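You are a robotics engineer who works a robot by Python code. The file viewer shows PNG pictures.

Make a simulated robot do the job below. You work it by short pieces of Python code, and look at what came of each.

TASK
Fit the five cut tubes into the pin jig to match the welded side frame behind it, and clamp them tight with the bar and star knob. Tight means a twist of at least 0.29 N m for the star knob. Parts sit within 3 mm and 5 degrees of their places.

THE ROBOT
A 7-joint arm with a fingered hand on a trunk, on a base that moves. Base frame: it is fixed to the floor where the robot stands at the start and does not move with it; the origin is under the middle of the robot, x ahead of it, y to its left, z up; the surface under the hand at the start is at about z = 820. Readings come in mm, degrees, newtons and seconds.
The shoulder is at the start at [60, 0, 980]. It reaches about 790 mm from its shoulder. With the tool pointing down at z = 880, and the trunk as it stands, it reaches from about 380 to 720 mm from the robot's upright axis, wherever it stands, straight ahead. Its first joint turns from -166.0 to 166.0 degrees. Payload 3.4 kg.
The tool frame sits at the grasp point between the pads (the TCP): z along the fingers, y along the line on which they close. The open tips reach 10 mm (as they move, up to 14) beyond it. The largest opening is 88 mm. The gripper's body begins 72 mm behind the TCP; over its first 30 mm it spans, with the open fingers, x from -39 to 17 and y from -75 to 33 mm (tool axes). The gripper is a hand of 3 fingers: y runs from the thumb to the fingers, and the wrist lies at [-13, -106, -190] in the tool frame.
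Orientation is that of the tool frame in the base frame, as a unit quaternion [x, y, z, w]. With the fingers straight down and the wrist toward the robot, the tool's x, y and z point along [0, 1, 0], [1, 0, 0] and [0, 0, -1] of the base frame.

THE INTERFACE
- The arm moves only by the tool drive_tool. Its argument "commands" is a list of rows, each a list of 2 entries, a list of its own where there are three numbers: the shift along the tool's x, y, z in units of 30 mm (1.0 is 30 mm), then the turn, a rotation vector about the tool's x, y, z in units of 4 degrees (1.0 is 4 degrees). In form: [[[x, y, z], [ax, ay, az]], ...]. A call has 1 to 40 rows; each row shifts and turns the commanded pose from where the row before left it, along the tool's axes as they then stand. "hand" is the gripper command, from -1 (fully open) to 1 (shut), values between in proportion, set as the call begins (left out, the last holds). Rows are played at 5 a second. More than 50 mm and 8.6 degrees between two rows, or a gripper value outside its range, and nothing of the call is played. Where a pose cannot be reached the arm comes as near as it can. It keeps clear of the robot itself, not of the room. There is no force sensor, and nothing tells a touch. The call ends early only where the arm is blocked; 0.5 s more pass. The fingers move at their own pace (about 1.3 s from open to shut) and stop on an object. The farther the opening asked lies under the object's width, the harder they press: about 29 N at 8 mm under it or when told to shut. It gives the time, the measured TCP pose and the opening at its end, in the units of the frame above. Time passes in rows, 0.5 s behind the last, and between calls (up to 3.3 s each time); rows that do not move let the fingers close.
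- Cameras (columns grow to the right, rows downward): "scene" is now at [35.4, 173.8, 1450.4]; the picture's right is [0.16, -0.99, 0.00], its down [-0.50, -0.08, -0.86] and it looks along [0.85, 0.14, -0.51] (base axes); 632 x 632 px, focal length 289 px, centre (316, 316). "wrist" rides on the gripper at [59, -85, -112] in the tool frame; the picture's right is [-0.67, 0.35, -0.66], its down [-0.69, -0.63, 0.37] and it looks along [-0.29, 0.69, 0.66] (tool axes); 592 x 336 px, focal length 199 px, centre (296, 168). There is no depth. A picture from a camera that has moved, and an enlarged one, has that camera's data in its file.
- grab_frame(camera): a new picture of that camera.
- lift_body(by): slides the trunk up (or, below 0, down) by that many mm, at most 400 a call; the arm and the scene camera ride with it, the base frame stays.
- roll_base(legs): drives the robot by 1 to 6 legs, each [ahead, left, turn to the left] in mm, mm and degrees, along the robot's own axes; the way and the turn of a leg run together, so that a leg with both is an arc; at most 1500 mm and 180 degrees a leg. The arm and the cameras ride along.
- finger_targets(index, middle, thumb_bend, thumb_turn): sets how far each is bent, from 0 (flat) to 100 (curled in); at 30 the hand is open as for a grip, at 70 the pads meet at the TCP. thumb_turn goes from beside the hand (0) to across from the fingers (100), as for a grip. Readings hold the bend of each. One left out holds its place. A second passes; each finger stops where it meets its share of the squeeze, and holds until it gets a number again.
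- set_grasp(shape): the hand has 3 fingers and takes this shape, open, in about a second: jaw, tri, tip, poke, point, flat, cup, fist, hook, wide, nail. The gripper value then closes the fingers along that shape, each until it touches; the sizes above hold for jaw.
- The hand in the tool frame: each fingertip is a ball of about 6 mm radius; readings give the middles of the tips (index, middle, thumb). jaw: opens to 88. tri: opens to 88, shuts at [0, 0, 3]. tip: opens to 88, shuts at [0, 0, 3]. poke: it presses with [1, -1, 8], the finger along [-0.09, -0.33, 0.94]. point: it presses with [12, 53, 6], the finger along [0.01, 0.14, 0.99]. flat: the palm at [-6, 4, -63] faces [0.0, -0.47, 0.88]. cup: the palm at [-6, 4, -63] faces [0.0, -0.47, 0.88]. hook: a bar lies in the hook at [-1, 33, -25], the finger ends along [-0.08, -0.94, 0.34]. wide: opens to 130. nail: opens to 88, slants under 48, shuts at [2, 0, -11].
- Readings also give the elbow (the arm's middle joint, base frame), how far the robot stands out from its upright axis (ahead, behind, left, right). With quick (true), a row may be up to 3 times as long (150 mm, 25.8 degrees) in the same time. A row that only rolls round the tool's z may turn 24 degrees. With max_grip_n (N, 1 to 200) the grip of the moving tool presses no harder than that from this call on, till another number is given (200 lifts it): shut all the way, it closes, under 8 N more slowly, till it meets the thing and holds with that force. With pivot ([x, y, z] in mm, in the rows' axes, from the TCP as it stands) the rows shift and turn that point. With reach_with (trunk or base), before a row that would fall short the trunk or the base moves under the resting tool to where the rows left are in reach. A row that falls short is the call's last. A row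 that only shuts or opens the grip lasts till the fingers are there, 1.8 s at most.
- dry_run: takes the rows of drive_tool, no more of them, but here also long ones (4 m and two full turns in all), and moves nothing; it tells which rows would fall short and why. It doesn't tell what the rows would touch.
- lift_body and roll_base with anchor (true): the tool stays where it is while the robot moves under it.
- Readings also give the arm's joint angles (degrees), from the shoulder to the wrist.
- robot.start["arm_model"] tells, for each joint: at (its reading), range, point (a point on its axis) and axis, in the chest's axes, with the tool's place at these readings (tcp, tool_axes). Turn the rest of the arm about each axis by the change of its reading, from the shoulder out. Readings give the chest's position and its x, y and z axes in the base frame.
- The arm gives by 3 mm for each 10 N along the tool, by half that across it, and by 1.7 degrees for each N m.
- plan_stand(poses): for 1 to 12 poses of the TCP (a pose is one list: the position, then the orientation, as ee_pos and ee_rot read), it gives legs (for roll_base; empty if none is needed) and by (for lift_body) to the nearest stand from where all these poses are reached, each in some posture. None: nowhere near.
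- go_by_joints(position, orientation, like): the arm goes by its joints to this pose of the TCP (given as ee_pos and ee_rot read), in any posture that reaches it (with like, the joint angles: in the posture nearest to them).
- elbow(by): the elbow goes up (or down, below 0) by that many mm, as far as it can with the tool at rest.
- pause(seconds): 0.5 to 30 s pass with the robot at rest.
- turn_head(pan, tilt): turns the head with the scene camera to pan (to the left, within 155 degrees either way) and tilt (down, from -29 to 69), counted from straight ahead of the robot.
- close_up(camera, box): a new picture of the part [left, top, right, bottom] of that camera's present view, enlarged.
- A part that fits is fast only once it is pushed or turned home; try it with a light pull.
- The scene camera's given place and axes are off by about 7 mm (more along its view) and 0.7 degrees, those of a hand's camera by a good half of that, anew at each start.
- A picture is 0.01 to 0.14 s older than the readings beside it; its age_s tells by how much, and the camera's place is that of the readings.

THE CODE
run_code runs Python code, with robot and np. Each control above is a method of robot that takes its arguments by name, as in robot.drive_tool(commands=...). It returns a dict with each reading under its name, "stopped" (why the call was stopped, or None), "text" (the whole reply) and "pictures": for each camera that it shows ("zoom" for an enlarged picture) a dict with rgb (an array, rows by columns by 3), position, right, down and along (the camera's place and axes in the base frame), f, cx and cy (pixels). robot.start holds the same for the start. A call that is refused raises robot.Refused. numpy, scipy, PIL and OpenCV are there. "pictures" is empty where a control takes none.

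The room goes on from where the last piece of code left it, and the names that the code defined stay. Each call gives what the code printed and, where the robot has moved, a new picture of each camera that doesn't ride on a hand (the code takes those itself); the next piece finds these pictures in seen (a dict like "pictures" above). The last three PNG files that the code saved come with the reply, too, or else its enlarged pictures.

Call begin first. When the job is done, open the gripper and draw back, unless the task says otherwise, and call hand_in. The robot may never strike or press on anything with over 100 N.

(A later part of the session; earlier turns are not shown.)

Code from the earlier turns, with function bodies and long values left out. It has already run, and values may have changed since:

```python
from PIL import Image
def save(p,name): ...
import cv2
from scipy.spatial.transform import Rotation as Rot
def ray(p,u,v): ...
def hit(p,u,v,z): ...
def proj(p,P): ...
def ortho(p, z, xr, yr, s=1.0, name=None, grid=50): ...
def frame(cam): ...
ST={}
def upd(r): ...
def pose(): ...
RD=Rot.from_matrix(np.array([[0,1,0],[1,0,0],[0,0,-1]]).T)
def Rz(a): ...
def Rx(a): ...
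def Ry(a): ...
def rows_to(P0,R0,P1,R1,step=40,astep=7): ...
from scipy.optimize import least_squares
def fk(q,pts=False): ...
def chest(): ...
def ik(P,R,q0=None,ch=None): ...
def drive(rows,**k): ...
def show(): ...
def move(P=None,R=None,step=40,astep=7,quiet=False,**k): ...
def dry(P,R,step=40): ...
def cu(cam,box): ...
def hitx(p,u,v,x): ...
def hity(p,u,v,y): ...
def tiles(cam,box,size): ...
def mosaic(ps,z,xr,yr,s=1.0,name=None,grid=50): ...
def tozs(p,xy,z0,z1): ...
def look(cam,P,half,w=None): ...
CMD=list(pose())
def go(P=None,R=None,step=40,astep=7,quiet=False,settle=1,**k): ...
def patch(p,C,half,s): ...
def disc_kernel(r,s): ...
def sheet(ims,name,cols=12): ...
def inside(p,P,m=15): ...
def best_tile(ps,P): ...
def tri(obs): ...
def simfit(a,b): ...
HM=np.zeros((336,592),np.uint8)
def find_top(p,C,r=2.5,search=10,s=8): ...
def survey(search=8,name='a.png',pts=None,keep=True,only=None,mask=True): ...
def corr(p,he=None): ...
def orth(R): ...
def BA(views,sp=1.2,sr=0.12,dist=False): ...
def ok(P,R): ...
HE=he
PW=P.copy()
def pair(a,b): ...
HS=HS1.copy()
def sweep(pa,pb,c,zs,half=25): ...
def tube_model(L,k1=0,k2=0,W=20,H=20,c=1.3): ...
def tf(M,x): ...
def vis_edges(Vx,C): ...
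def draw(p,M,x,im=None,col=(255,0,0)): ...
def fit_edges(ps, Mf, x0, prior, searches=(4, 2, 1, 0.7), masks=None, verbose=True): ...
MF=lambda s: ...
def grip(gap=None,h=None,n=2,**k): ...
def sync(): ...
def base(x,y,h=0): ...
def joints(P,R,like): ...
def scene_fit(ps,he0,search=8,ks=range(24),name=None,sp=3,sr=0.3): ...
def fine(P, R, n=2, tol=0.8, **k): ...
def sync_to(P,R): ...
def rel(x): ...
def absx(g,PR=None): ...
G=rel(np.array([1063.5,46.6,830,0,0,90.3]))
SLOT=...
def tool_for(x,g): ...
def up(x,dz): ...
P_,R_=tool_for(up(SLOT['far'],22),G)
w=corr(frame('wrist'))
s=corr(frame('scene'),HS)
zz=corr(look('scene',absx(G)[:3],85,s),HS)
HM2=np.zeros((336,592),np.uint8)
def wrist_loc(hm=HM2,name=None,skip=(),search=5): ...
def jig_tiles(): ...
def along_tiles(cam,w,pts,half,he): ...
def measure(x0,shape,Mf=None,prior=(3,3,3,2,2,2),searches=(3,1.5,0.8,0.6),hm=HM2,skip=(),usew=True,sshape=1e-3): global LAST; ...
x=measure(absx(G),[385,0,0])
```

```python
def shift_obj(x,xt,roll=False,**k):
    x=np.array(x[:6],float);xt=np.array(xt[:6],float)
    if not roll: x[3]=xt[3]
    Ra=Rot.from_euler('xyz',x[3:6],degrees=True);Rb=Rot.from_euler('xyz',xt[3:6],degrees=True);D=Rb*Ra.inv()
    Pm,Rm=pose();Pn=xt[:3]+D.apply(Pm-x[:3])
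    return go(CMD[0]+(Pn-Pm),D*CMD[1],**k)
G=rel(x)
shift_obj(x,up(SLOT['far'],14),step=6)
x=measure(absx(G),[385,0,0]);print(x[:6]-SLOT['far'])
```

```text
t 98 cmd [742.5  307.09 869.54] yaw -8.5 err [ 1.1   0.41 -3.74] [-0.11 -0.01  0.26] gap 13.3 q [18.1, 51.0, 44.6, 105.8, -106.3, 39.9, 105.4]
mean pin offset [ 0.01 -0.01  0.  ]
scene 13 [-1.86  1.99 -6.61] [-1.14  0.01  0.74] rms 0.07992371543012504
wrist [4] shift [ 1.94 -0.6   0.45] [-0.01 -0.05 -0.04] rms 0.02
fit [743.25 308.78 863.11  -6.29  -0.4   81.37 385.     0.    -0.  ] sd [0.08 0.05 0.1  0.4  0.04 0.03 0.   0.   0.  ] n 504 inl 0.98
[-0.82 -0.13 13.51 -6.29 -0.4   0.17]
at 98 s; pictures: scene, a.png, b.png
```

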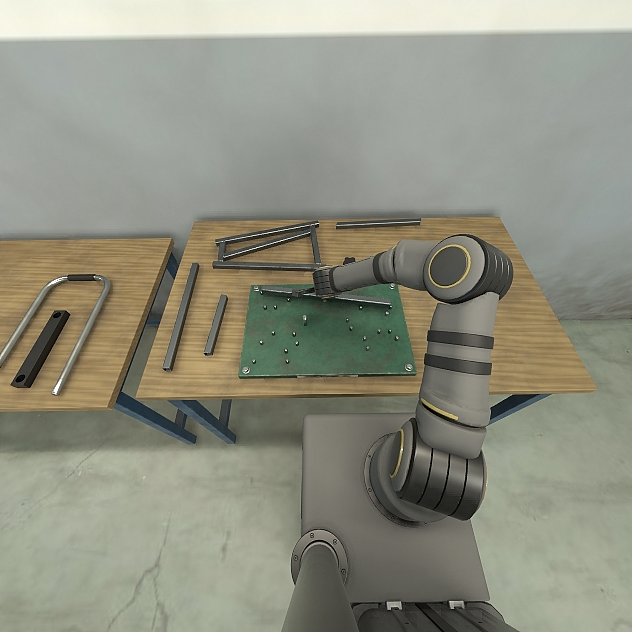

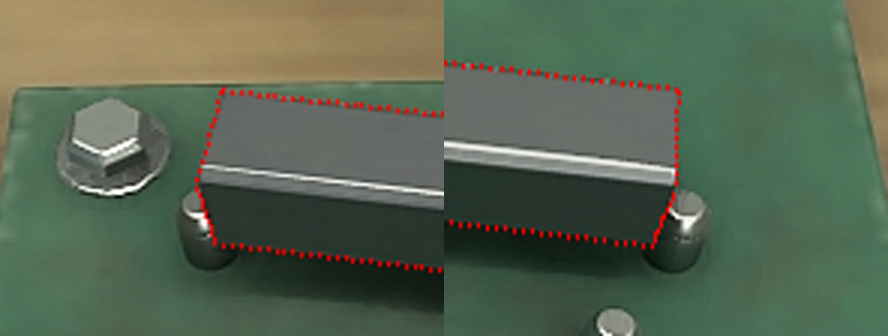

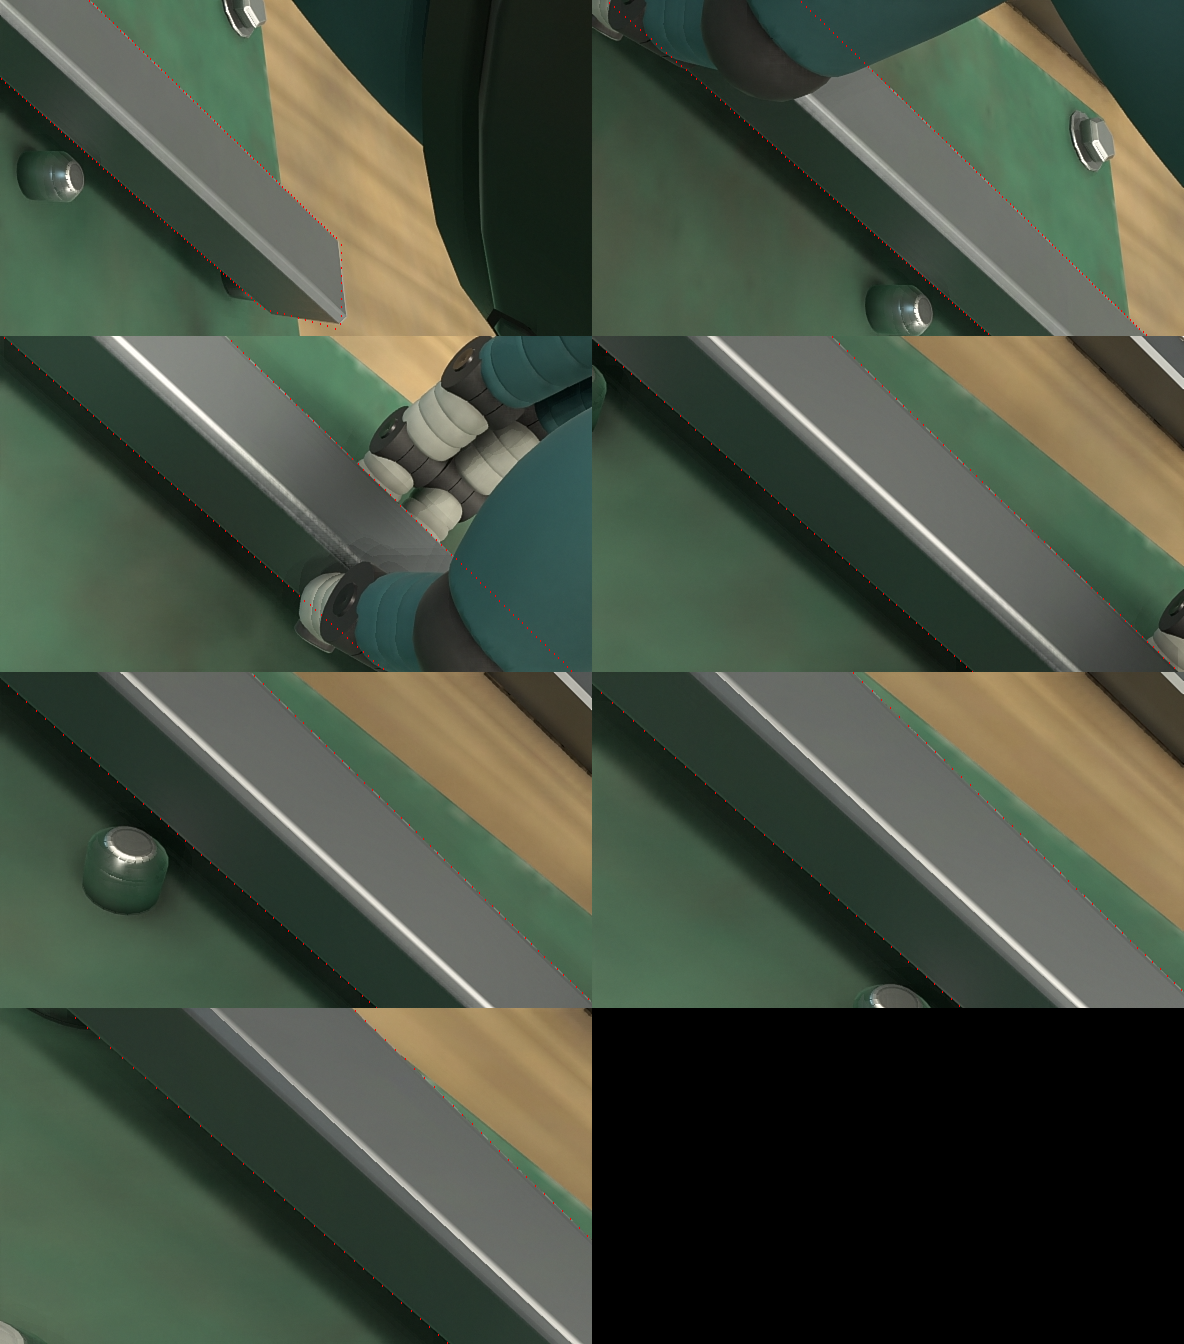

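```python
x[3]=0;x[4]=-0.2;x[0]+=0.3
shift_obj(x,up(SLOT['far'],0.0),step=3)
x=measure(SLOT['far'],[385,0,0],prior=(2,2,3,0.05,1,1),usew=False);print(x[:6]-SLOT['far'])
save(frame('wrist'),'c.png')
```

```text
t 100 cmd [743.02 307.23 856.03] yaw -8.7 err [ 0.98  0.77 -1.53] [ 0.08 -0.04  0.43] gap 13.3 q [18.1, 53.6, 44.6, 105.2, -109.2, 40.7, 107.0]
mean pin offset [ 0.07 -0.04  0.  ]
scene 16 [-1.98  2.02 -6.46] [-1.14  0.02  0.74] rms 0.07110103182240997
fit [743.56 307.98 848.51   0.    -1.5   82.19 385.    -0.     0.  ] sd [0.16 0.3  0.25 0.05 0.39 0.29 0.   0.   0.  ] n 251 inl 0.97
[-0.51 -0.93 -1.09  0.   -1.5   0.99]
at 100 s; pictures: scene, a.png, c.png
```

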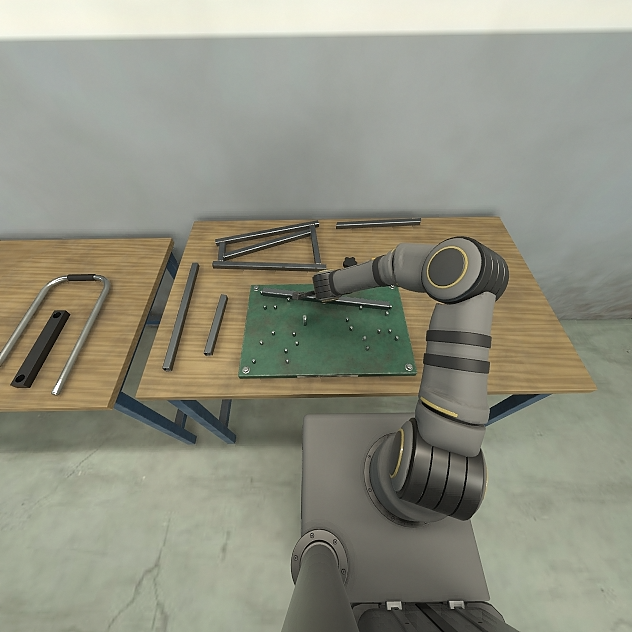

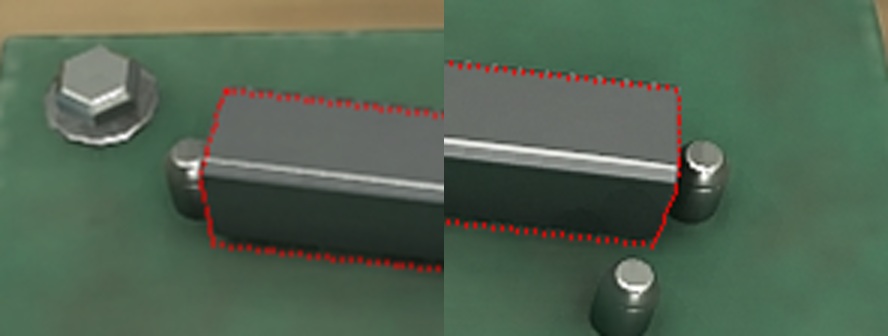

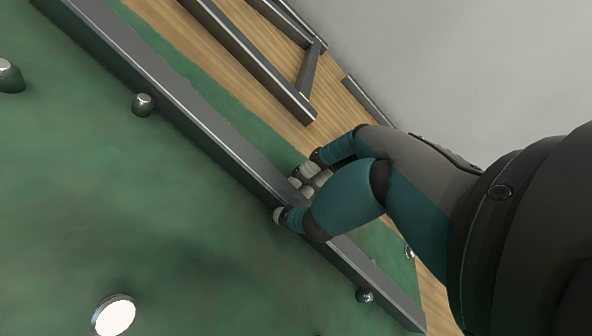

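```python
grip(34,n=4)
go(CMD[0]+[0,0,50],step=12)
x=measure(SLOT['far'],[385,0,0],prior=(2,2,3,0.05,1,1),hm=HM|HM2);print(x[:6]-SLOT['far'])
```

```text
gap 33.5 tips [[5.3, 22.9, 2.8], [-9.0, 22.2, 2.6], [0.0, -23.8, 2.6]] [54.0, 55.0, 55.0, 100.0]
t 103 cmd [743.02 307.23 906.03] yaw -8.7 err [ 1.88  0.77 -0.93] [ 0.08 -0.04  0.43] gap 33.5 q [20.7, 46.0, 48.6, 106.4, -98.1, 40.5, 98.4]
mean pin offset [0.01 0.04 0.  ]
scene 11 [-2.01  2.12 -6.77] [-1.13  0.03  0.73] rms 0.10187158358189628
wrist [2, 4, 13, 23] shift [-0.54 -0.98 -0.07] [-0.04 -0.05  0.  ] rms 0.06
fit [743.14 308.72 848.42  -0.04   0.39  80.97 385.     0.    -0.  ] sd [0.04 0.05 0.05 0.05 0.02 0.02 0.   0.   0.  ] n 550 inl 0.86
[-0.93 -0.19 -1.18 -0.04  0.39 -0.23]
at 103 s; pictures: scene, a.png, b.png
```

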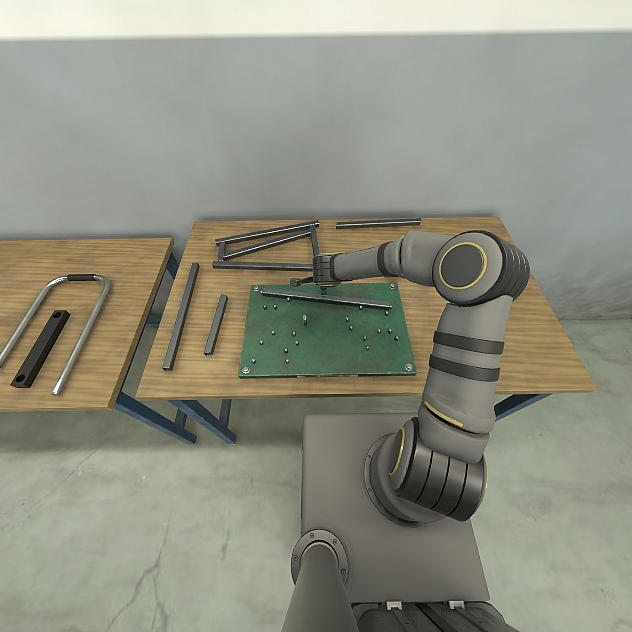

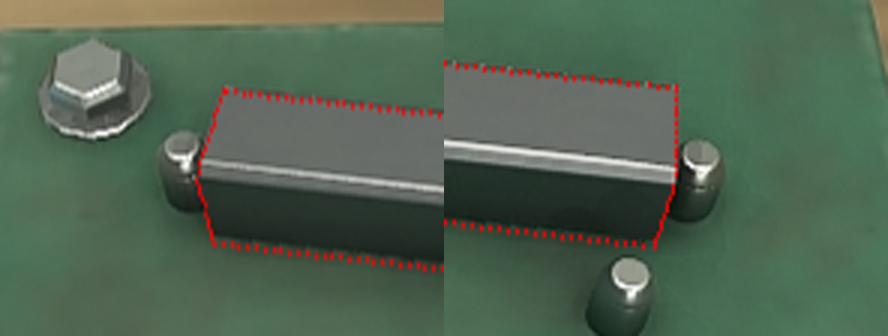

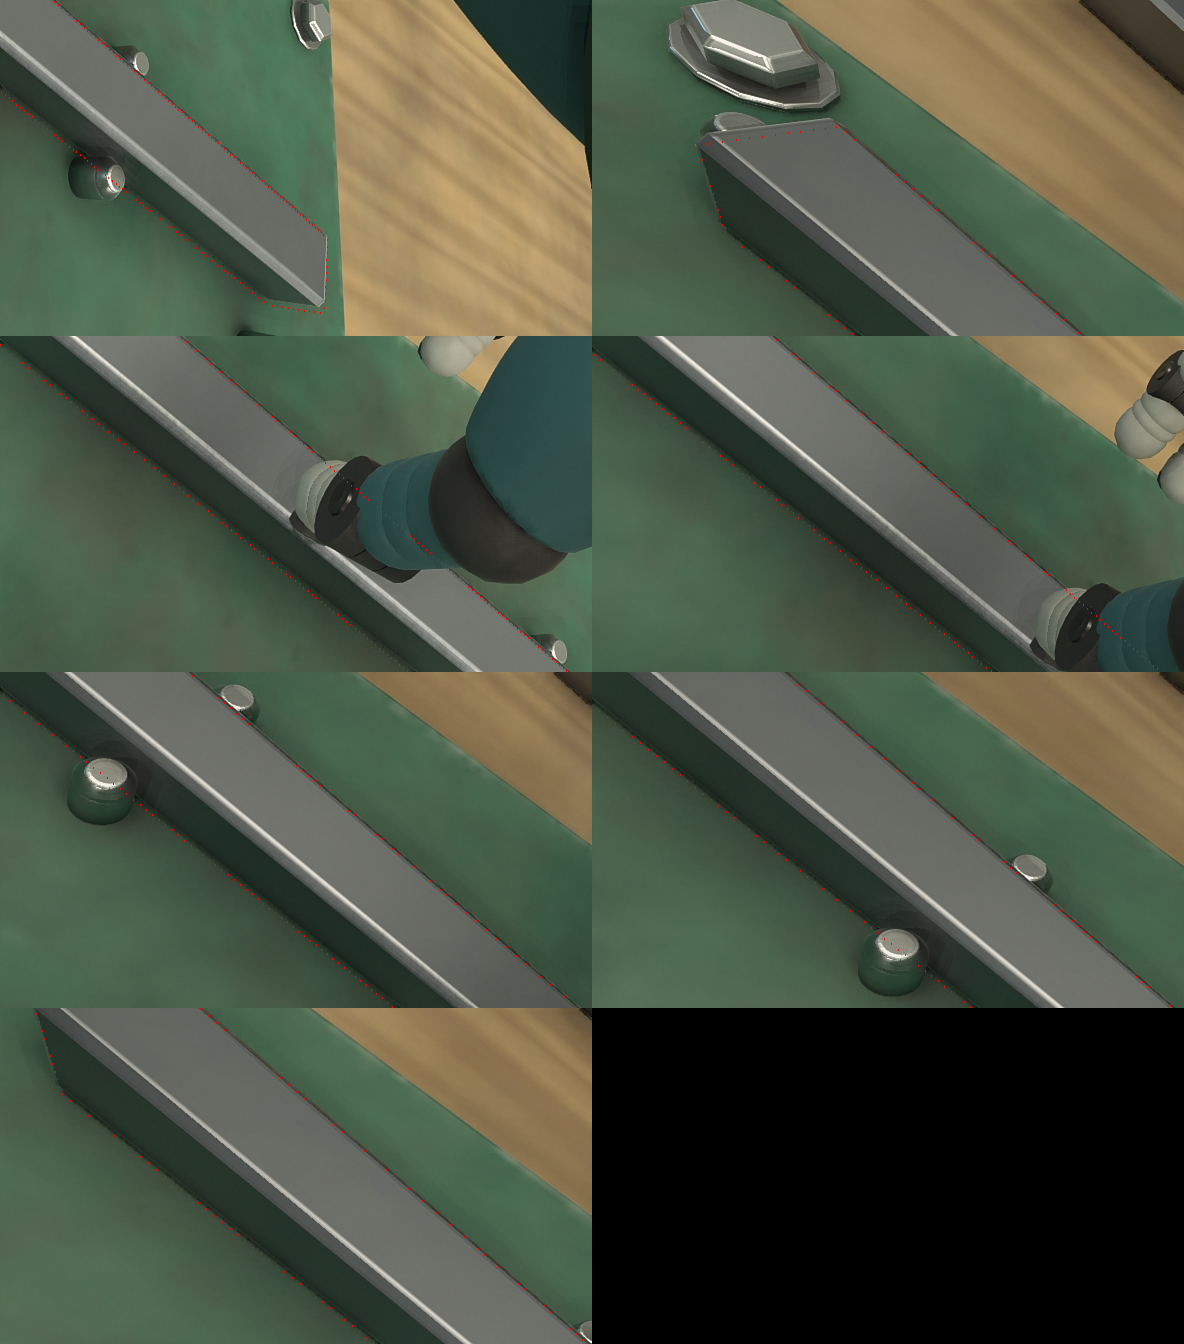

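```python
MF=lambda s:tube_model(s[0],s[1],s[2],c=1.7)
go([720,330,990],Rz(45)*RD)
base(200,470)
xa=np.array([719.55,741.15,830,0,0,1.13])
def grasp_pose(x,flip=False,dz=2.5,off=-1.0):
    R=Rz(x[5]+(90 if flip else -90))*RD
    return np.array(x[:3])+[0,0,dz]-R.apply([off,0,0]),R
P_,R_=grasp_pose(xa,flip=True);print(P_,(R_*RD.inv()).as_euler('xyz',degrees=True),ok(P_,R_))
go(P_+[0,0,120],R_)
fine(P_+[0,0,35],R_,n=1,step=25)
def over(x,shape,half=90,Mf=None):
    M=(Mf or MF)(shape);x=np.array(x,float)
    w=corr(frame('wrist'));Image.fromarray(draw(w,M,x)).save('b.png')
    s=corr(frame('scene'),HS);zz=corr(look('scene',x[:3],half,s),HS);Image.fromarray(draw(zz,M,x)).save('c.png')
over(xa,[385,0,0])
```

```text
t 106 cmd [720. 330. 990.] yaw 45.0 err [-0.6  0.5 -0.8] [-0.3  -0.12 -0.03] gap 33.5 q [47.3, 56.0, 78.7, 104.8, -62.8, 35.7, 6.7]
t 107.7 P [724.  611.6 987.8] rel [-0.19  0.17 44.46] gap 33.5 q [47.3, 56.0, 78.7, 104.8, -62.8, 35.7, 6.8] base [206.1, 462.5, -0.4]
[718.55 741.13 832.5 ] [ 0.    0.   91.13] True
t 110 cmd [718.55 741.13 952.5 ] yaw 91.1 err [ 0.85 -1.23  1.1 ] [0.11 0.12 0.13] gap 33.5 q [18.9, 81.8, 85.0, 72.3, -54.5, 60.0, -46.4]
at [719.6 740.5 868. ] err [ 1.05 -0.63  0.5 ] [-0.    0.23  0.02] gap 33.5 q [17.7, 88.8, 78.8, 71.3, -57.1, 52.9, -50.3]
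at 111 s; pictures: scene, b.png, c.png
```

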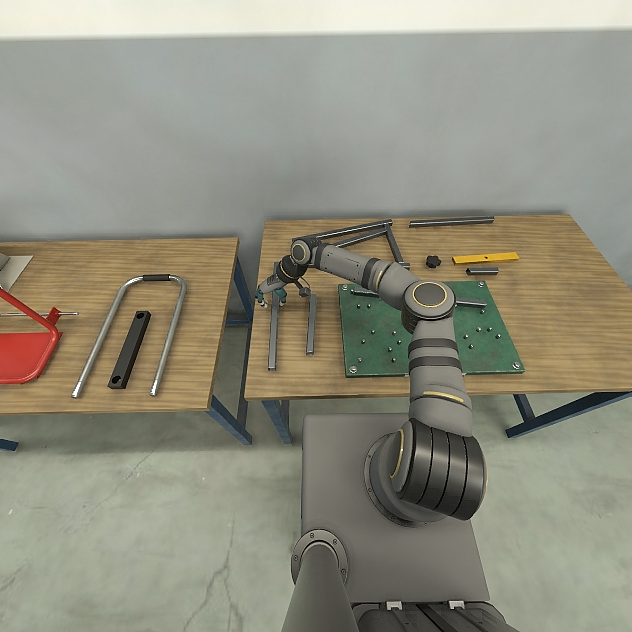

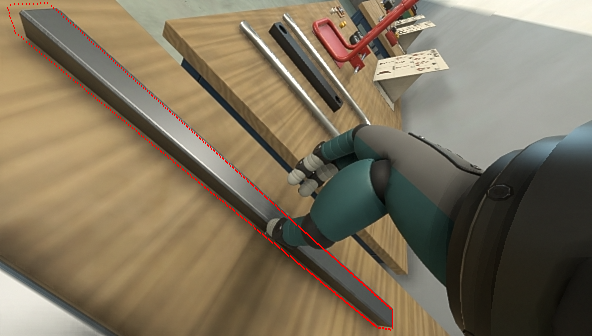

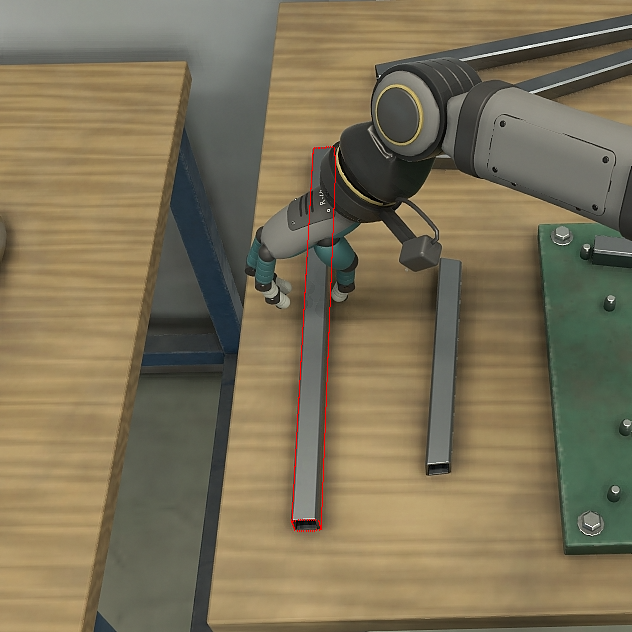

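```python
def measure_table(x0,shape,Mf=None,prior=(3,3,1.5,0.05,0.3,2),sshape=(3,1e-3,1e-3),searches=(3,1.5,0.8,0.6),hm=None,usew=True):
    global LAST
    hm=HM|HM2 if hm is None else hm
    Mf=Mf or MF;x0=np.array(x0,float);L=shape[0]
    pts=tf(np.c_[np.r_[-L/2,L/2,np.linspace(-L/2,L/2,25)],np.zeros(27),np.zeros(27)],x0)
    s=corr(frame('scene'),HS);Tc=along_tiles('scene',s,pts,53,HS)
    w=corr(frame('wrist'));Wt=[]
    if usew: Wt=along_tiles('wrist',w,[Q for Q in pts if inside(w,Q,0)>0 and not hm[tuple(np.floor(proj(w,Q)[::-1]).astype(int))]],75,HE)
    def masks(p,Q):
        if p['rgb'].shape[0]==632: return np.zeros(len(Q),bool)
        U=np.round(proj(w,Q)).astype(int);return hm[U[:,1].clip(0,335),U[:,0].clip(0,591)]>0
    x=fit_edges(Tc+Wt,Mf,np.r_[x0[:6],shape],np.r_[prior,sshape],searches=searches,masks=masks)
    M=Mf(x[6:]);sheet([draw(p,M,x) for p in Tc[:2]],'a.png',cols=2)
    if Wt: sheet([draw(p,M,x) for p in Wt[:4]],'b.png',cols=2)
    LAST=dict(T=Tc,W=Wt,w=w,x=x);return x
x=measure_table(xa,[385,0,0])
```

```text
fit [718.09 741.41 831.75   0.01  -0.08   1.1  383.31  -0.    -0.  ] sd [0.07 0.03 0.06 0.05 0.02 0.01 0.18 0.   0.  ] n 599 inl 0.99
at 111 s; pictures: a.png, b.png
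```

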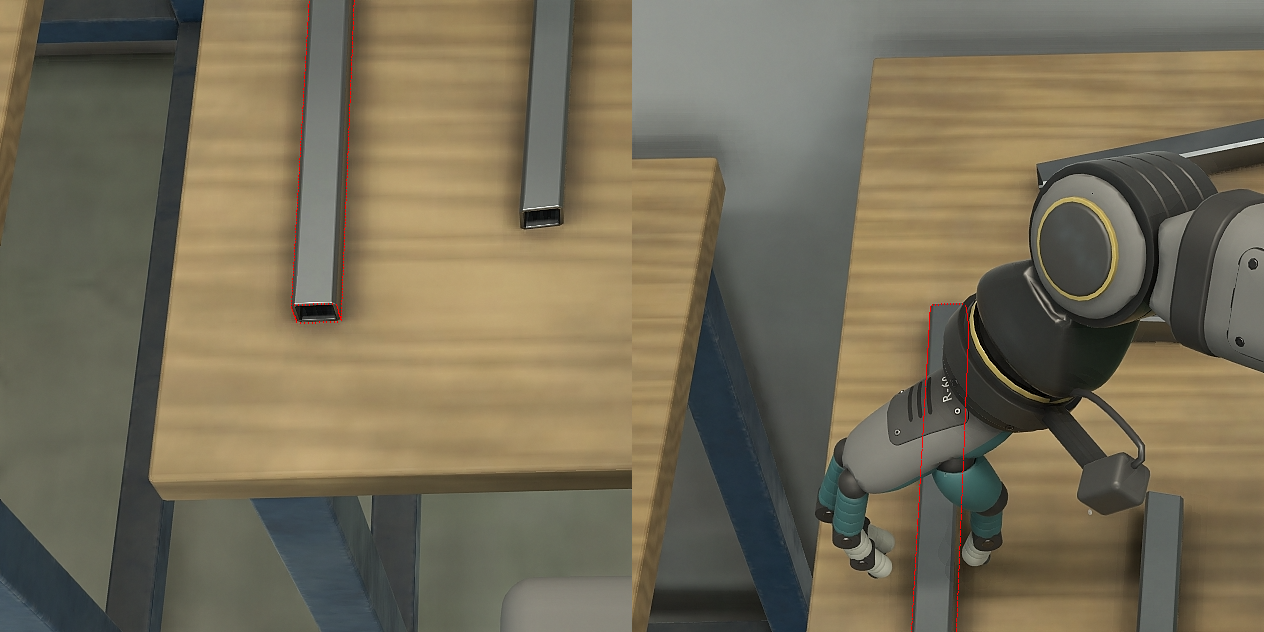

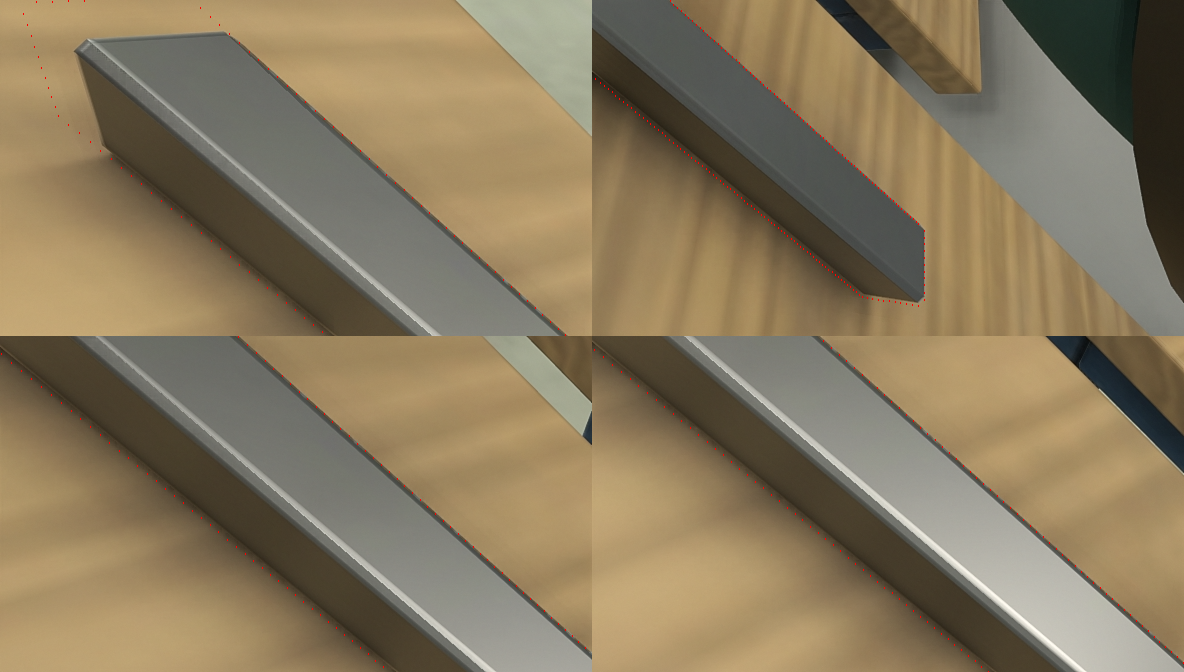

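```python
W=LAST['W'];T=LAST['T']
print(W[0]['position'],pose()[0])
for uv in [(90,41),(226,33)]: print('near end wrist',hit(W[0],*uv,839.6))
for uv in [(332,231),(331,294)]: print('far end wrist',hit(W[1],*uv,839.6))
for uv in [(297,304),(335,304)]: print('near end scene',hit(T[0],*uv,839.6))
for uv in [(301,305),(335,305)]: print('far end scene',hit(T[1],*uv,839.6))
print(tri([(W[0],(90,41)),(T[0],(335,304))]),tri([(W[0],(226,33)),(T[0],(297,304))]))
print(tri([(W[1],(332,231)),(T[1],(301,305))]))
TT=jig_tiles();h=scene_fit(TT,HS,search=5)
print(ST['chest position'],ST['chest axes'])
c,A=chest();p_,r_=fk(ST['joint angles']);print('fk',c+A@p_,pose()[0])
```

```text
[664.27 654.12 979.19] [719.6 740.5 868. ]
near end wrist [530.81 731.31 839.6 ]
near end wrist [530.48 747.57 839.6 ]
far end wrist [913.46 754.92 839.6 ]
far end wrist [913.41 739.17 839.6 ]
near end scene [527.46 745.29 839.6 ]
near end scene [527.1  728.47 839.6 ]
far end scene [911.37 753.73 839.6 ]
far end scene [910.89 734.46 839.6 ]
[528.73 730.54 837.47] [528.86 747.01 837.96]
[909.08 753.23 842.  ]
mean pin offset [ 0.   -0.08  0.  ]
scene 12 [-0.9   2.31 -6.93] [-1.11 -0.06  0.75] rms 0.05851166436597593
[203.0, 462.6, 1111.1] [[1.0, -0.0078, -0.0001], [0.0078, 1.0, -0.0006], [0.0001, 0.0006, 1.0]]
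fk [719.1  740.62 867.8 ] [719.6 740.5 868. ]
at 111 s; pictures: 422_zoom.png, 423_zoom.png
```

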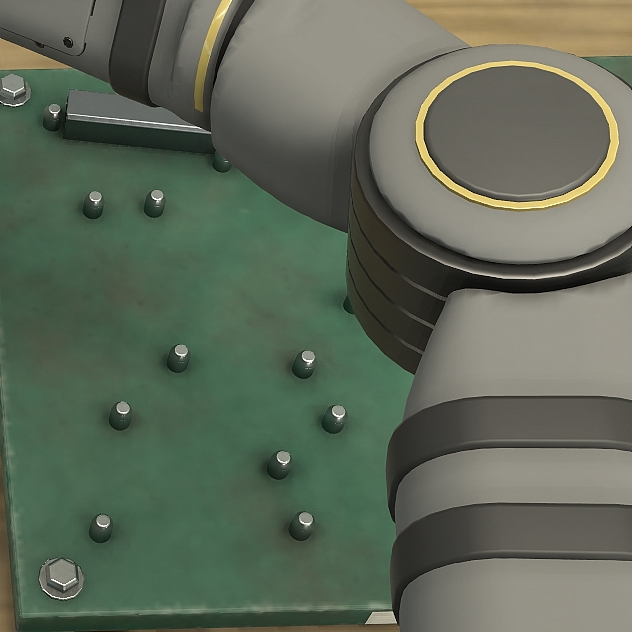

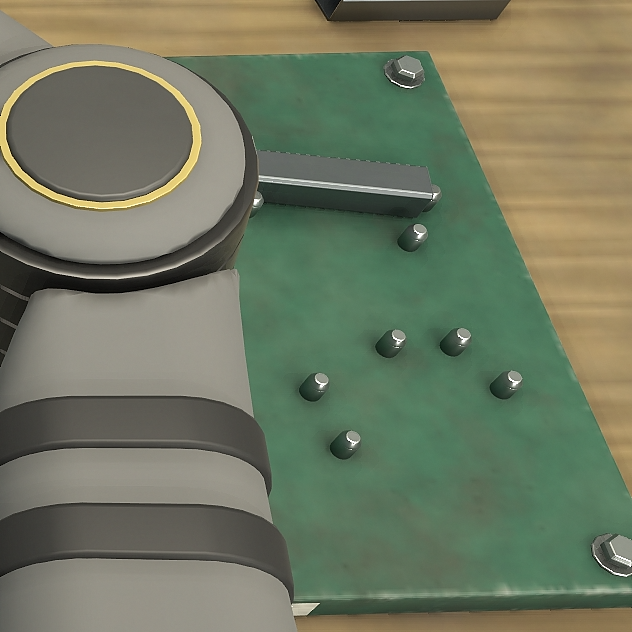

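```python
def pick(x,flip,gap=33,dz=2.5,lift=40,maxn=None):
    P_,R_=grasp_pose(x,flip,dz)
    Pm,Rm=pose()
    go(CMD[0]+(P_-Pm),R_*Rm.inv()*CMD[1],step=10)
    print('pre-close',pose()[0],'want',P_)
    k={} if maxn is None else dict(max_grip_n=maxn)
    grip(h=1,n=6,**k)
    g=rel(np.array(x,float));print('G',g[0])
    go(CMD[0]+[0,0,lift],step=8);print(ST['fingertips'])
    return g
xa=np.array([721.3,741.8,829.5,0,0,1.12])
G=pick(xa,True)
over(absx(G),[385,0,0])
```

```text
t 113 cmd [719.25 742.41 831.5 ] yaw 91.1 err [ 0.45 -0.71  1.8 ] [-0.34 -0.    0.16] gap 33.5 q [16.4, 92.0, 76.2, 69.3, -57.9, 49.9, -52.6]
pre-close [719.7 741.7 833.3] want [720.3  741.78 832.  ]
gap 12.9 tips [[7.3, 12.6, 2.9], [-8.0, 11.3, 3.2], [1.3, -14.4, 2.1]] [65.0, 65.0, 61.0, 100.0]
G [-1.29  0.2   3.6 ]
t 117 cmd [719.25 742.41 871.5 ] yaw 91.1 err [-0.05 -0.81  0.  ] [-0.34 -0.12  0.16] gap 12.7 q [18.0, 86.7, 78.6, 72.1, -55.8, 53.1, -49.9]
[[6.8, 10.8, 3.0], [-8.0, 11.3, 3.2], [1.6, -14.3, 2.0]]
at 117 s; pictures: scene, b.png, c.png
```

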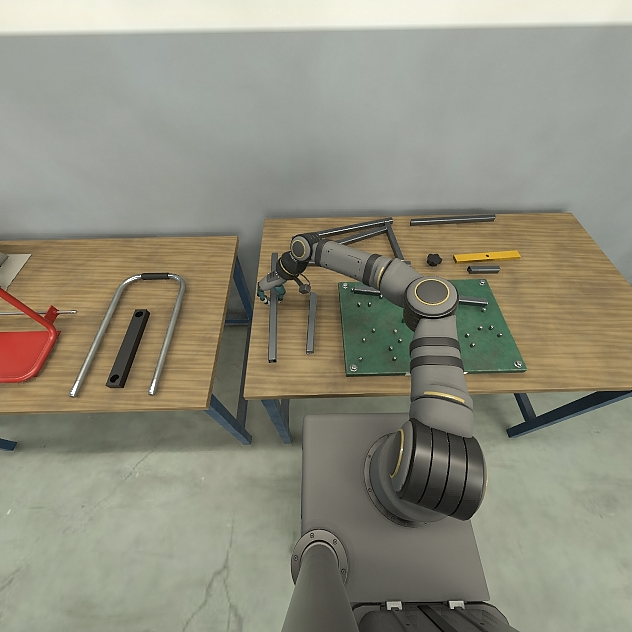

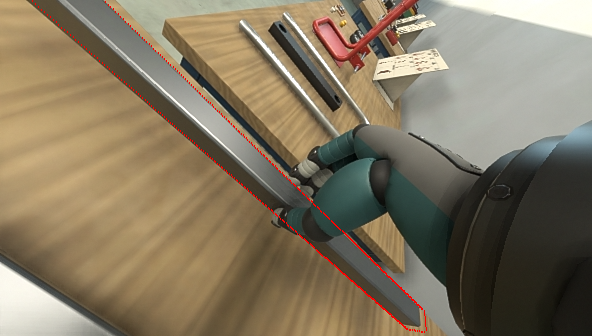

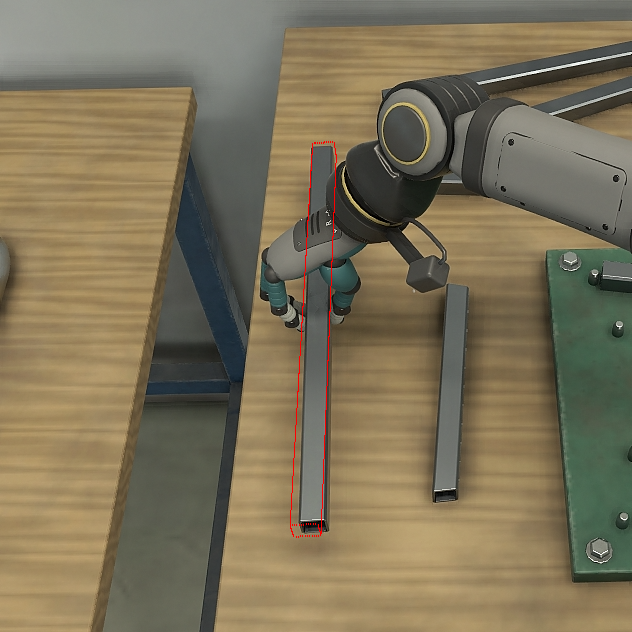

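```python
go([715,720,980],step=20)
go([700,600,980],Rz(10)*RD,astep=5)
base(110,200)
sl=np.array(SLOT['near'],float)
def near_eq(sl,x):
    sl=np.array(sl,float)
    while sl[5]-x[5]>90: sl[5]-=180
    while sl[5]-x[5]<-90: sl[5]+=180
    return sl
sl=near_eq(sl,absx(G));print(sl)
P_,R_=tool_for(up(sl,90),G);print(ok(P_,R_));go(P_,R_,step=25)
P_,R_=tool_for(up(sl,30),G);go(P_,R_,step=15)
over(absx(G),[385,0,0])
```

```text
t 118 cmd [715. 720. 980.] yaw 91.1 err [-3.1 -0.6  0.3] [-0.46 -0.12  0.04] gap 12.9 q [23.5, 74.7, 85.0, 76.7, -48.7, 61.1, -46.3]
t 123 cmd [700. 600. 980.] yaw 10.0 err [-0.5 -2.9  0.8] [ 0.    0.   -0.02] gap 12.9 q [27.4, 21.2, 50.0, 118.0, -64.8, 21.0, 61.5]
t 125.1 P [605.5 331.4 980.4] rel [ 0.01  0.16 10.3 ] gap 12.0 q [27.4, 21.2, 50.0, 118.0, -64.8, 21.0, 61.5] base [107.2, 194.8, -0.2]
[573.8  308.14 849.6    0.     0.   -80.63]
True
t 126 cmd [573.42 309.4  943.2 ] yaw 9.3 err [-3.22 -3.    2.1 ] [0.25 0.02 0.05] gap 12.1 q [21.2, 16.5, 39.2, 128.4, -84.0, 12.7, 83.5]
t 128 cmd [573.42 309.4  883.2 ] yaw 9.3 err [-0.12 -1.2  -0.2 ] [ 0.04 -0.41 -0.04] gap 12.1 q [21.4, 31.6, 39.5, 127.6, -122.8, 21.6, 115.9]
at 128 s; pictures: scene, b.png, c.png
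```

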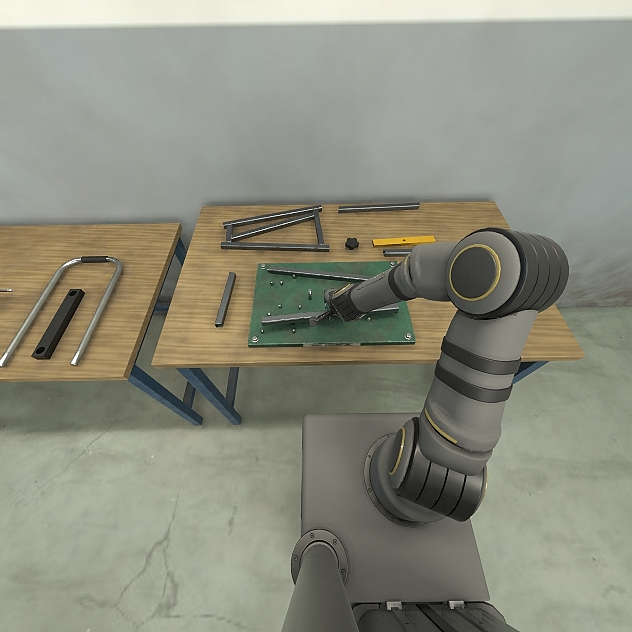

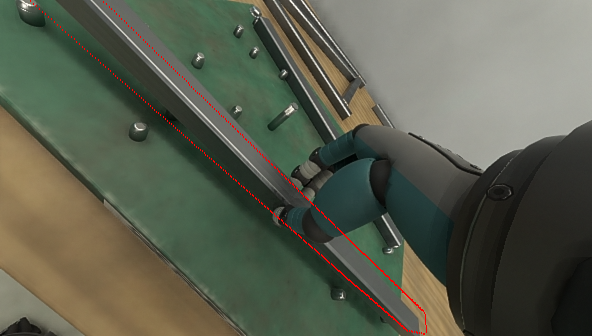

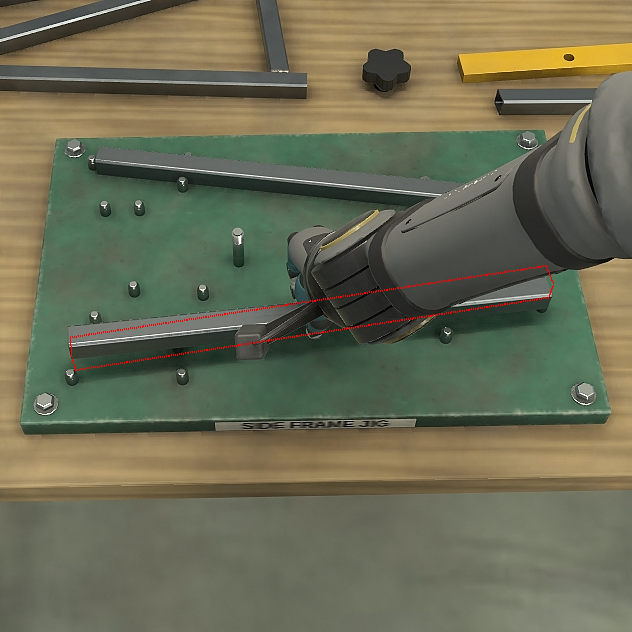

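```python
x0=absx(G);x0[3]=0;x0[4]=3
x=measure(x0,[385,0,0],prior=(3,3,3,0.3,3,3),searches=(6,3,1.5,0.8,0.6));print(x[:6]-sl)
```

```text
mean pin offset [ 0.22 -0.01  0.  ]
scene 6 [-2.09  1.86 -6.9 ] [-1.15  0.04  0.67] rms 0.06413036051880967
wrist [3, 4, 5, 7, 10, 23] shift [-0.28 -0.14 -0.58] [-0.   -0.07  0.06] rms 0.06
fit [570.77 307.32 882.32   0.09   2.91 -81.63 385.     0.     0.  ] sd [0.13 0.06 0.17 0.28 0.06 0.05 0.   0.   0.  ] n 321 inl 0.95
[-3.03 -0.82 32.72  0.09  2.91 -1.  ]
at 128 s; pictures: a.png, b.png
```

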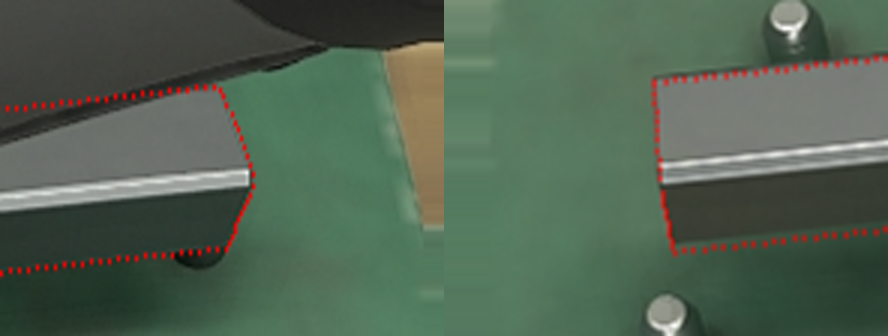

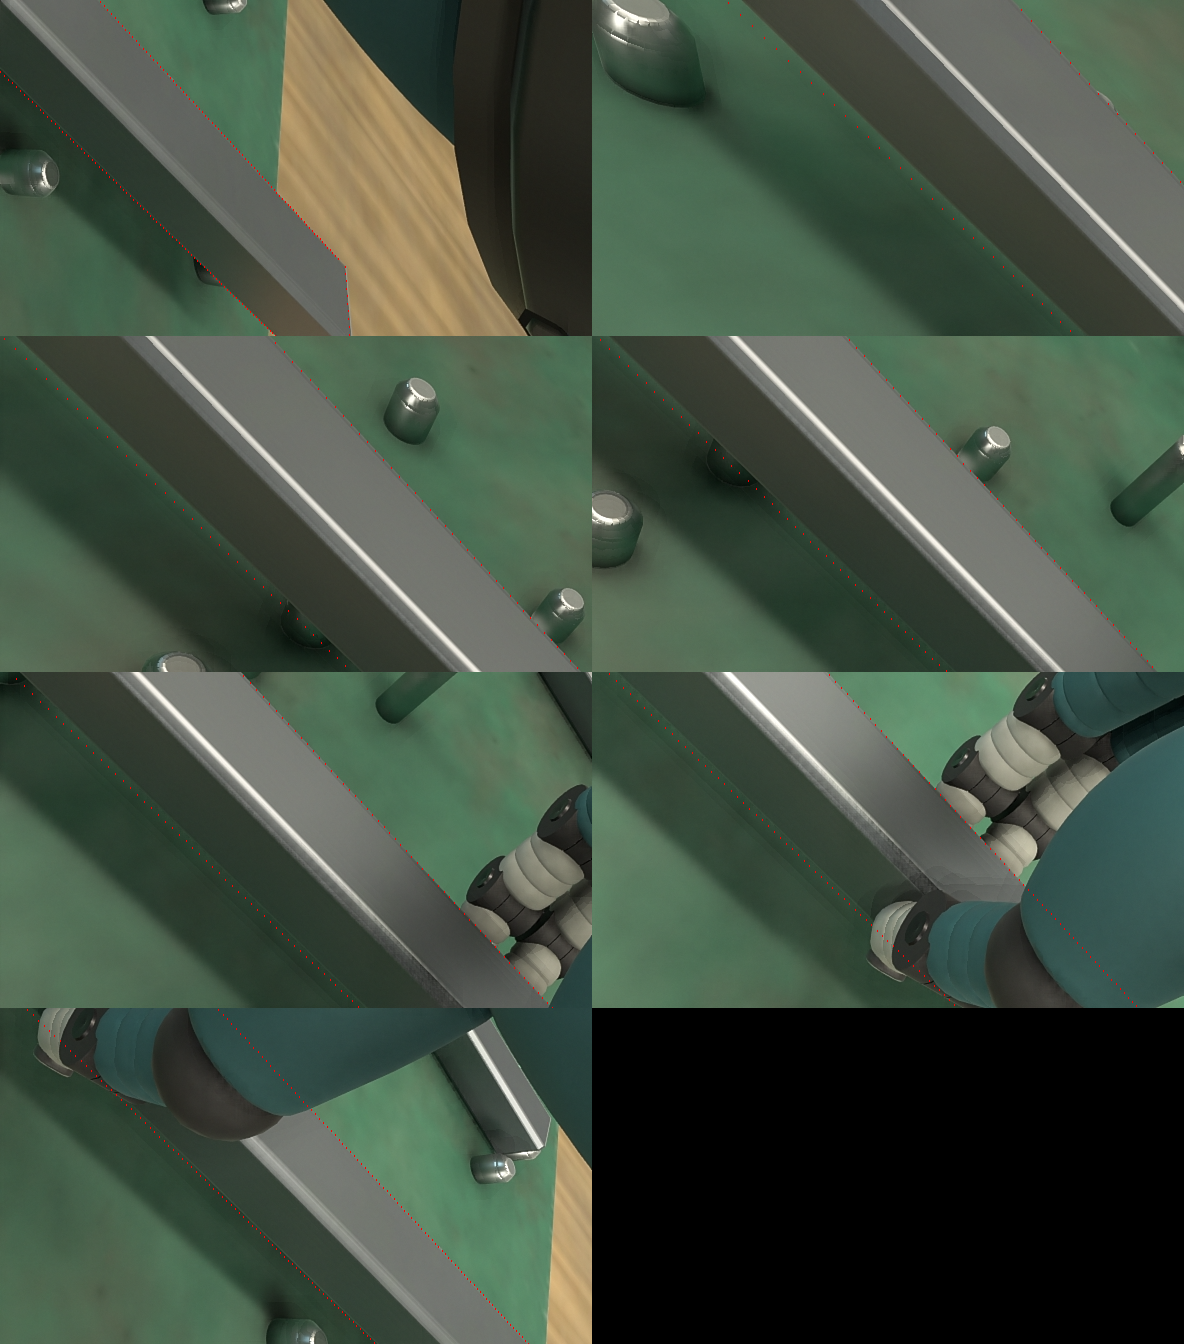

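```python
G=rel(x)
shift_obj(x,up(sl,16),step=6,astep=1.5)
x=measure(absx(G),[385,0,0],prior=(3,3,3,0.3,2,2));print(x[:6]-sl)
import os
os.remove('b.png')
```

```text
t 129 cmd [576.43 310.29 866.46] yaw 10.3 err [-0.53 -1.99 -1.16] [-0.05 -0.28 -0.04] gap 12.8 q [18.7, 35.8, 38.2, 126.1, -124.6, 26.1, 114.8]
mean pin offset [0.23 0.03 0.  ]
scene 8 [-2.12  1.72 -5.99] [-1.16  0.04  0.69] rms 0.11254586961912894
wrist [3, 4, 5, 7, 8, 23] shift [-0.4  -0.33 -0.37] [-0.03 -0.06 -0.03] rms 0.06
fit [575.19 307.89 862.38   0.08  -1.68 -79.94 385.     0.    -0.  ] sd [0.08 0.06 0.12 0.26 0.05 0.03 0.   0.   0.  ] n 422 inl 0.86
[ 1.39 -0.25 12.78  0.08 -1.68  0.69]
at 129 s; pictures: scene, a.png
```

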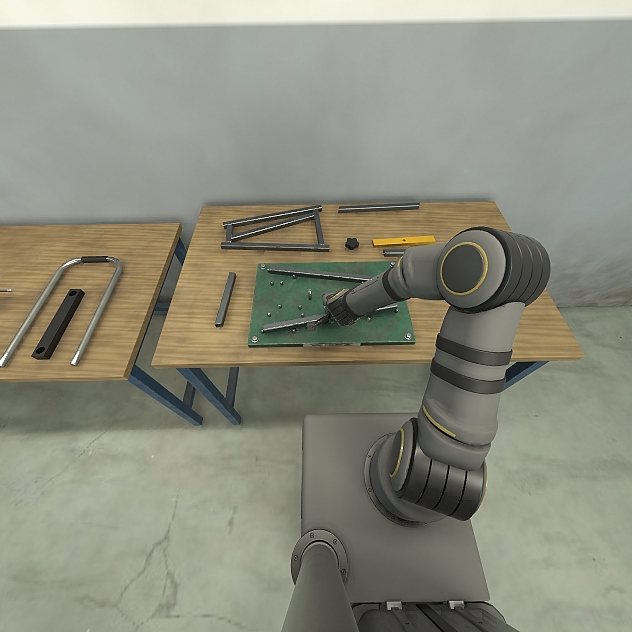

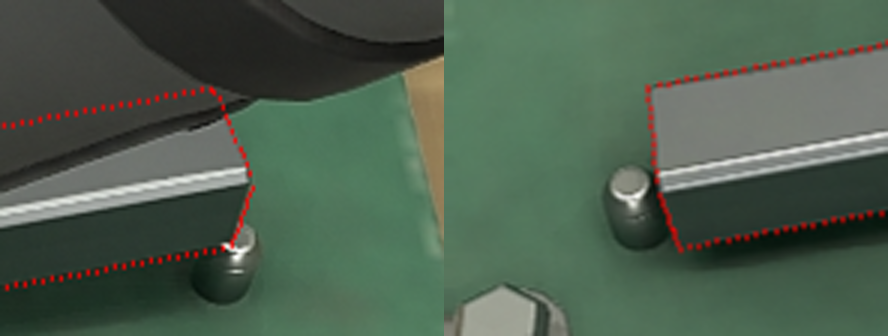

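```python
G=rel(x);xt=up(sl,12.5);xt[4]=-0.8
shift_obj(x,xt,step=2,astep=0.5)
def meas(x0,shape,sl,**k):
    k.setdefault('prior',(3,3,3,0.3,2,2))
    x=measure(x0,shape,**k);print('off',x[:6]-sl)
    if os.path.exists('b.png'): os.remove('b.png')
    return x
x=meas(absx(G),[385,0,0],sl)
```

```text
t 130 cmd [575.05 310.49 866.18] yaw 9.6 err [-0.15 -0.29 -0.78] [-0.06 -0.12 -0.09] gap 12.8 q [19.1, 35.7, 38.5, 126.4, -124.3, 26.0, 115.7]
mean pin offset [0.15 0.04 0.  ]
scene 7 [-2.15  1.92 -6.87] [-1.15  0.04  0.71] rms 0.10250651864519074
wrist [3, 4, 5, 7, 8, 23] shift [-0.68 -0.48  0.72] [ 0.02 -0.19 -0.03] rms 0.06
fit [573.53 308.53 862.9   -0.22  -0.88 -80.72 385.    -0.     0.  ] sd [0.08 0.06 0.12 0.26 0.04 0.03 0.   0.   0.  ] n 412 inl 0.99
off [-0.27  0.39 13.3  -0.22 -0.88 -0.09]
at 130 s; pictures: scene, a.png
```

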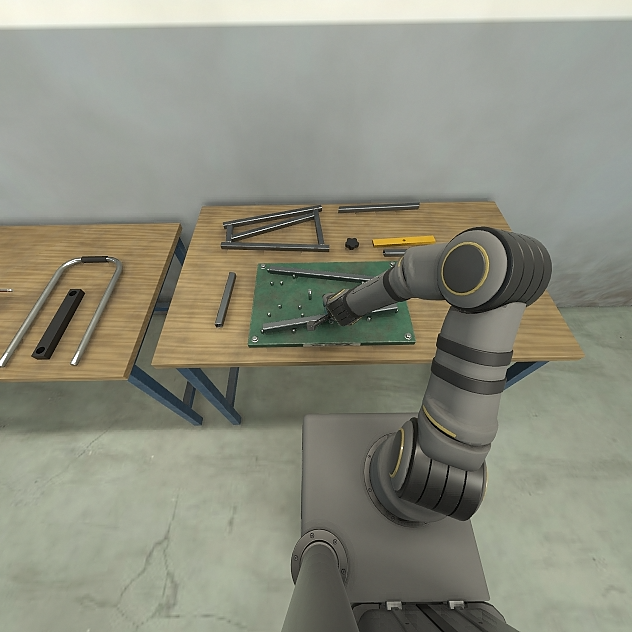

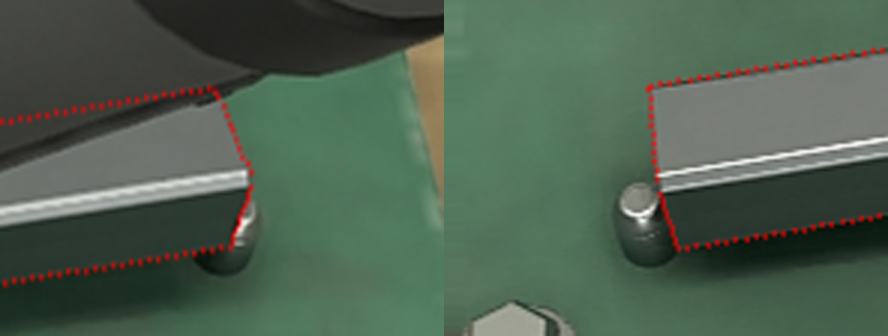

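```python
G=rel(x)
shift_obj(x,up(sl,0),step=2.5)
x=meas(absx(G),[385,0,0],sl)
```

```text
t 131 cmd [575.32 310.06 852.91] yaw 9.7 err [-0.82 -1.26 -0.81] [ 0.04 -0.18 -0.17] gap 12.8 q [20.7, 39.2, 39.1, 125.9, -129.3, 27.2, 118.5]
mean pin offset [0.17 0.03 0.  ]
scene 7 [-1.97  1.9  -6.99] [-1.15  0.03  0.68] rms 0.08101145129875907
wrist [4, 5, 7, 8, 18, 19, 22, 23] shift [-0.79 -0.42 -0.71] [-0.04 -0.1   0.  ] rms 0.15
fit [570.94 306.97 853.33  -0.33   1.15 -79.83 385.     0.     0.  ] sd [0.09 0.06 0.13 0.26 0.04 0.03 0.   0.   0.  ] n 440 inl 0.90
off [-2.86 -1.17  3.73 -0.33  1.15  0.8 ]
at 131 s; pictures: scene, a.png
```

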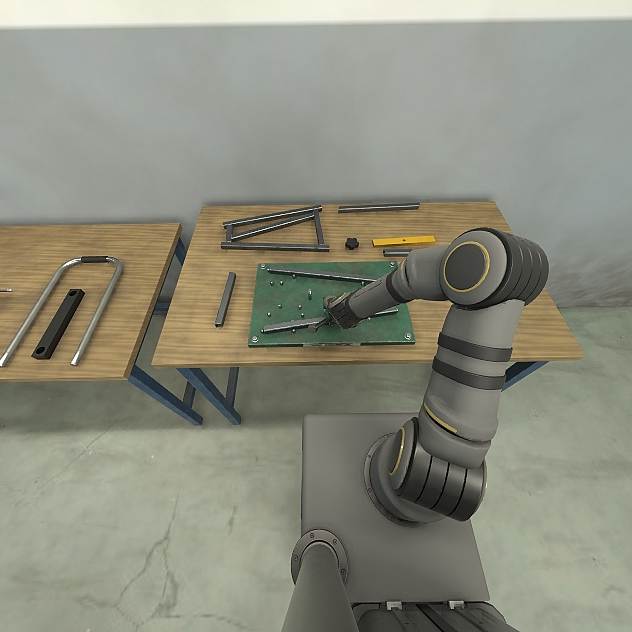

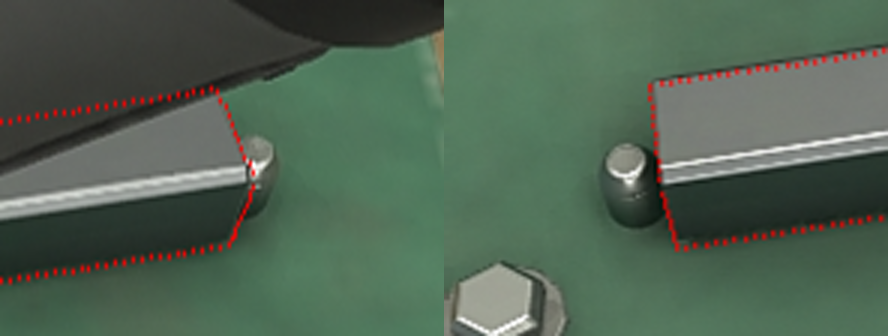

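```python
sheet([draw(p,MF([385,0,0]),sl) for p in LAST['W'][:6]],'b.png',cols=2)
```

```text
at 131 s; pictures: b.png
```

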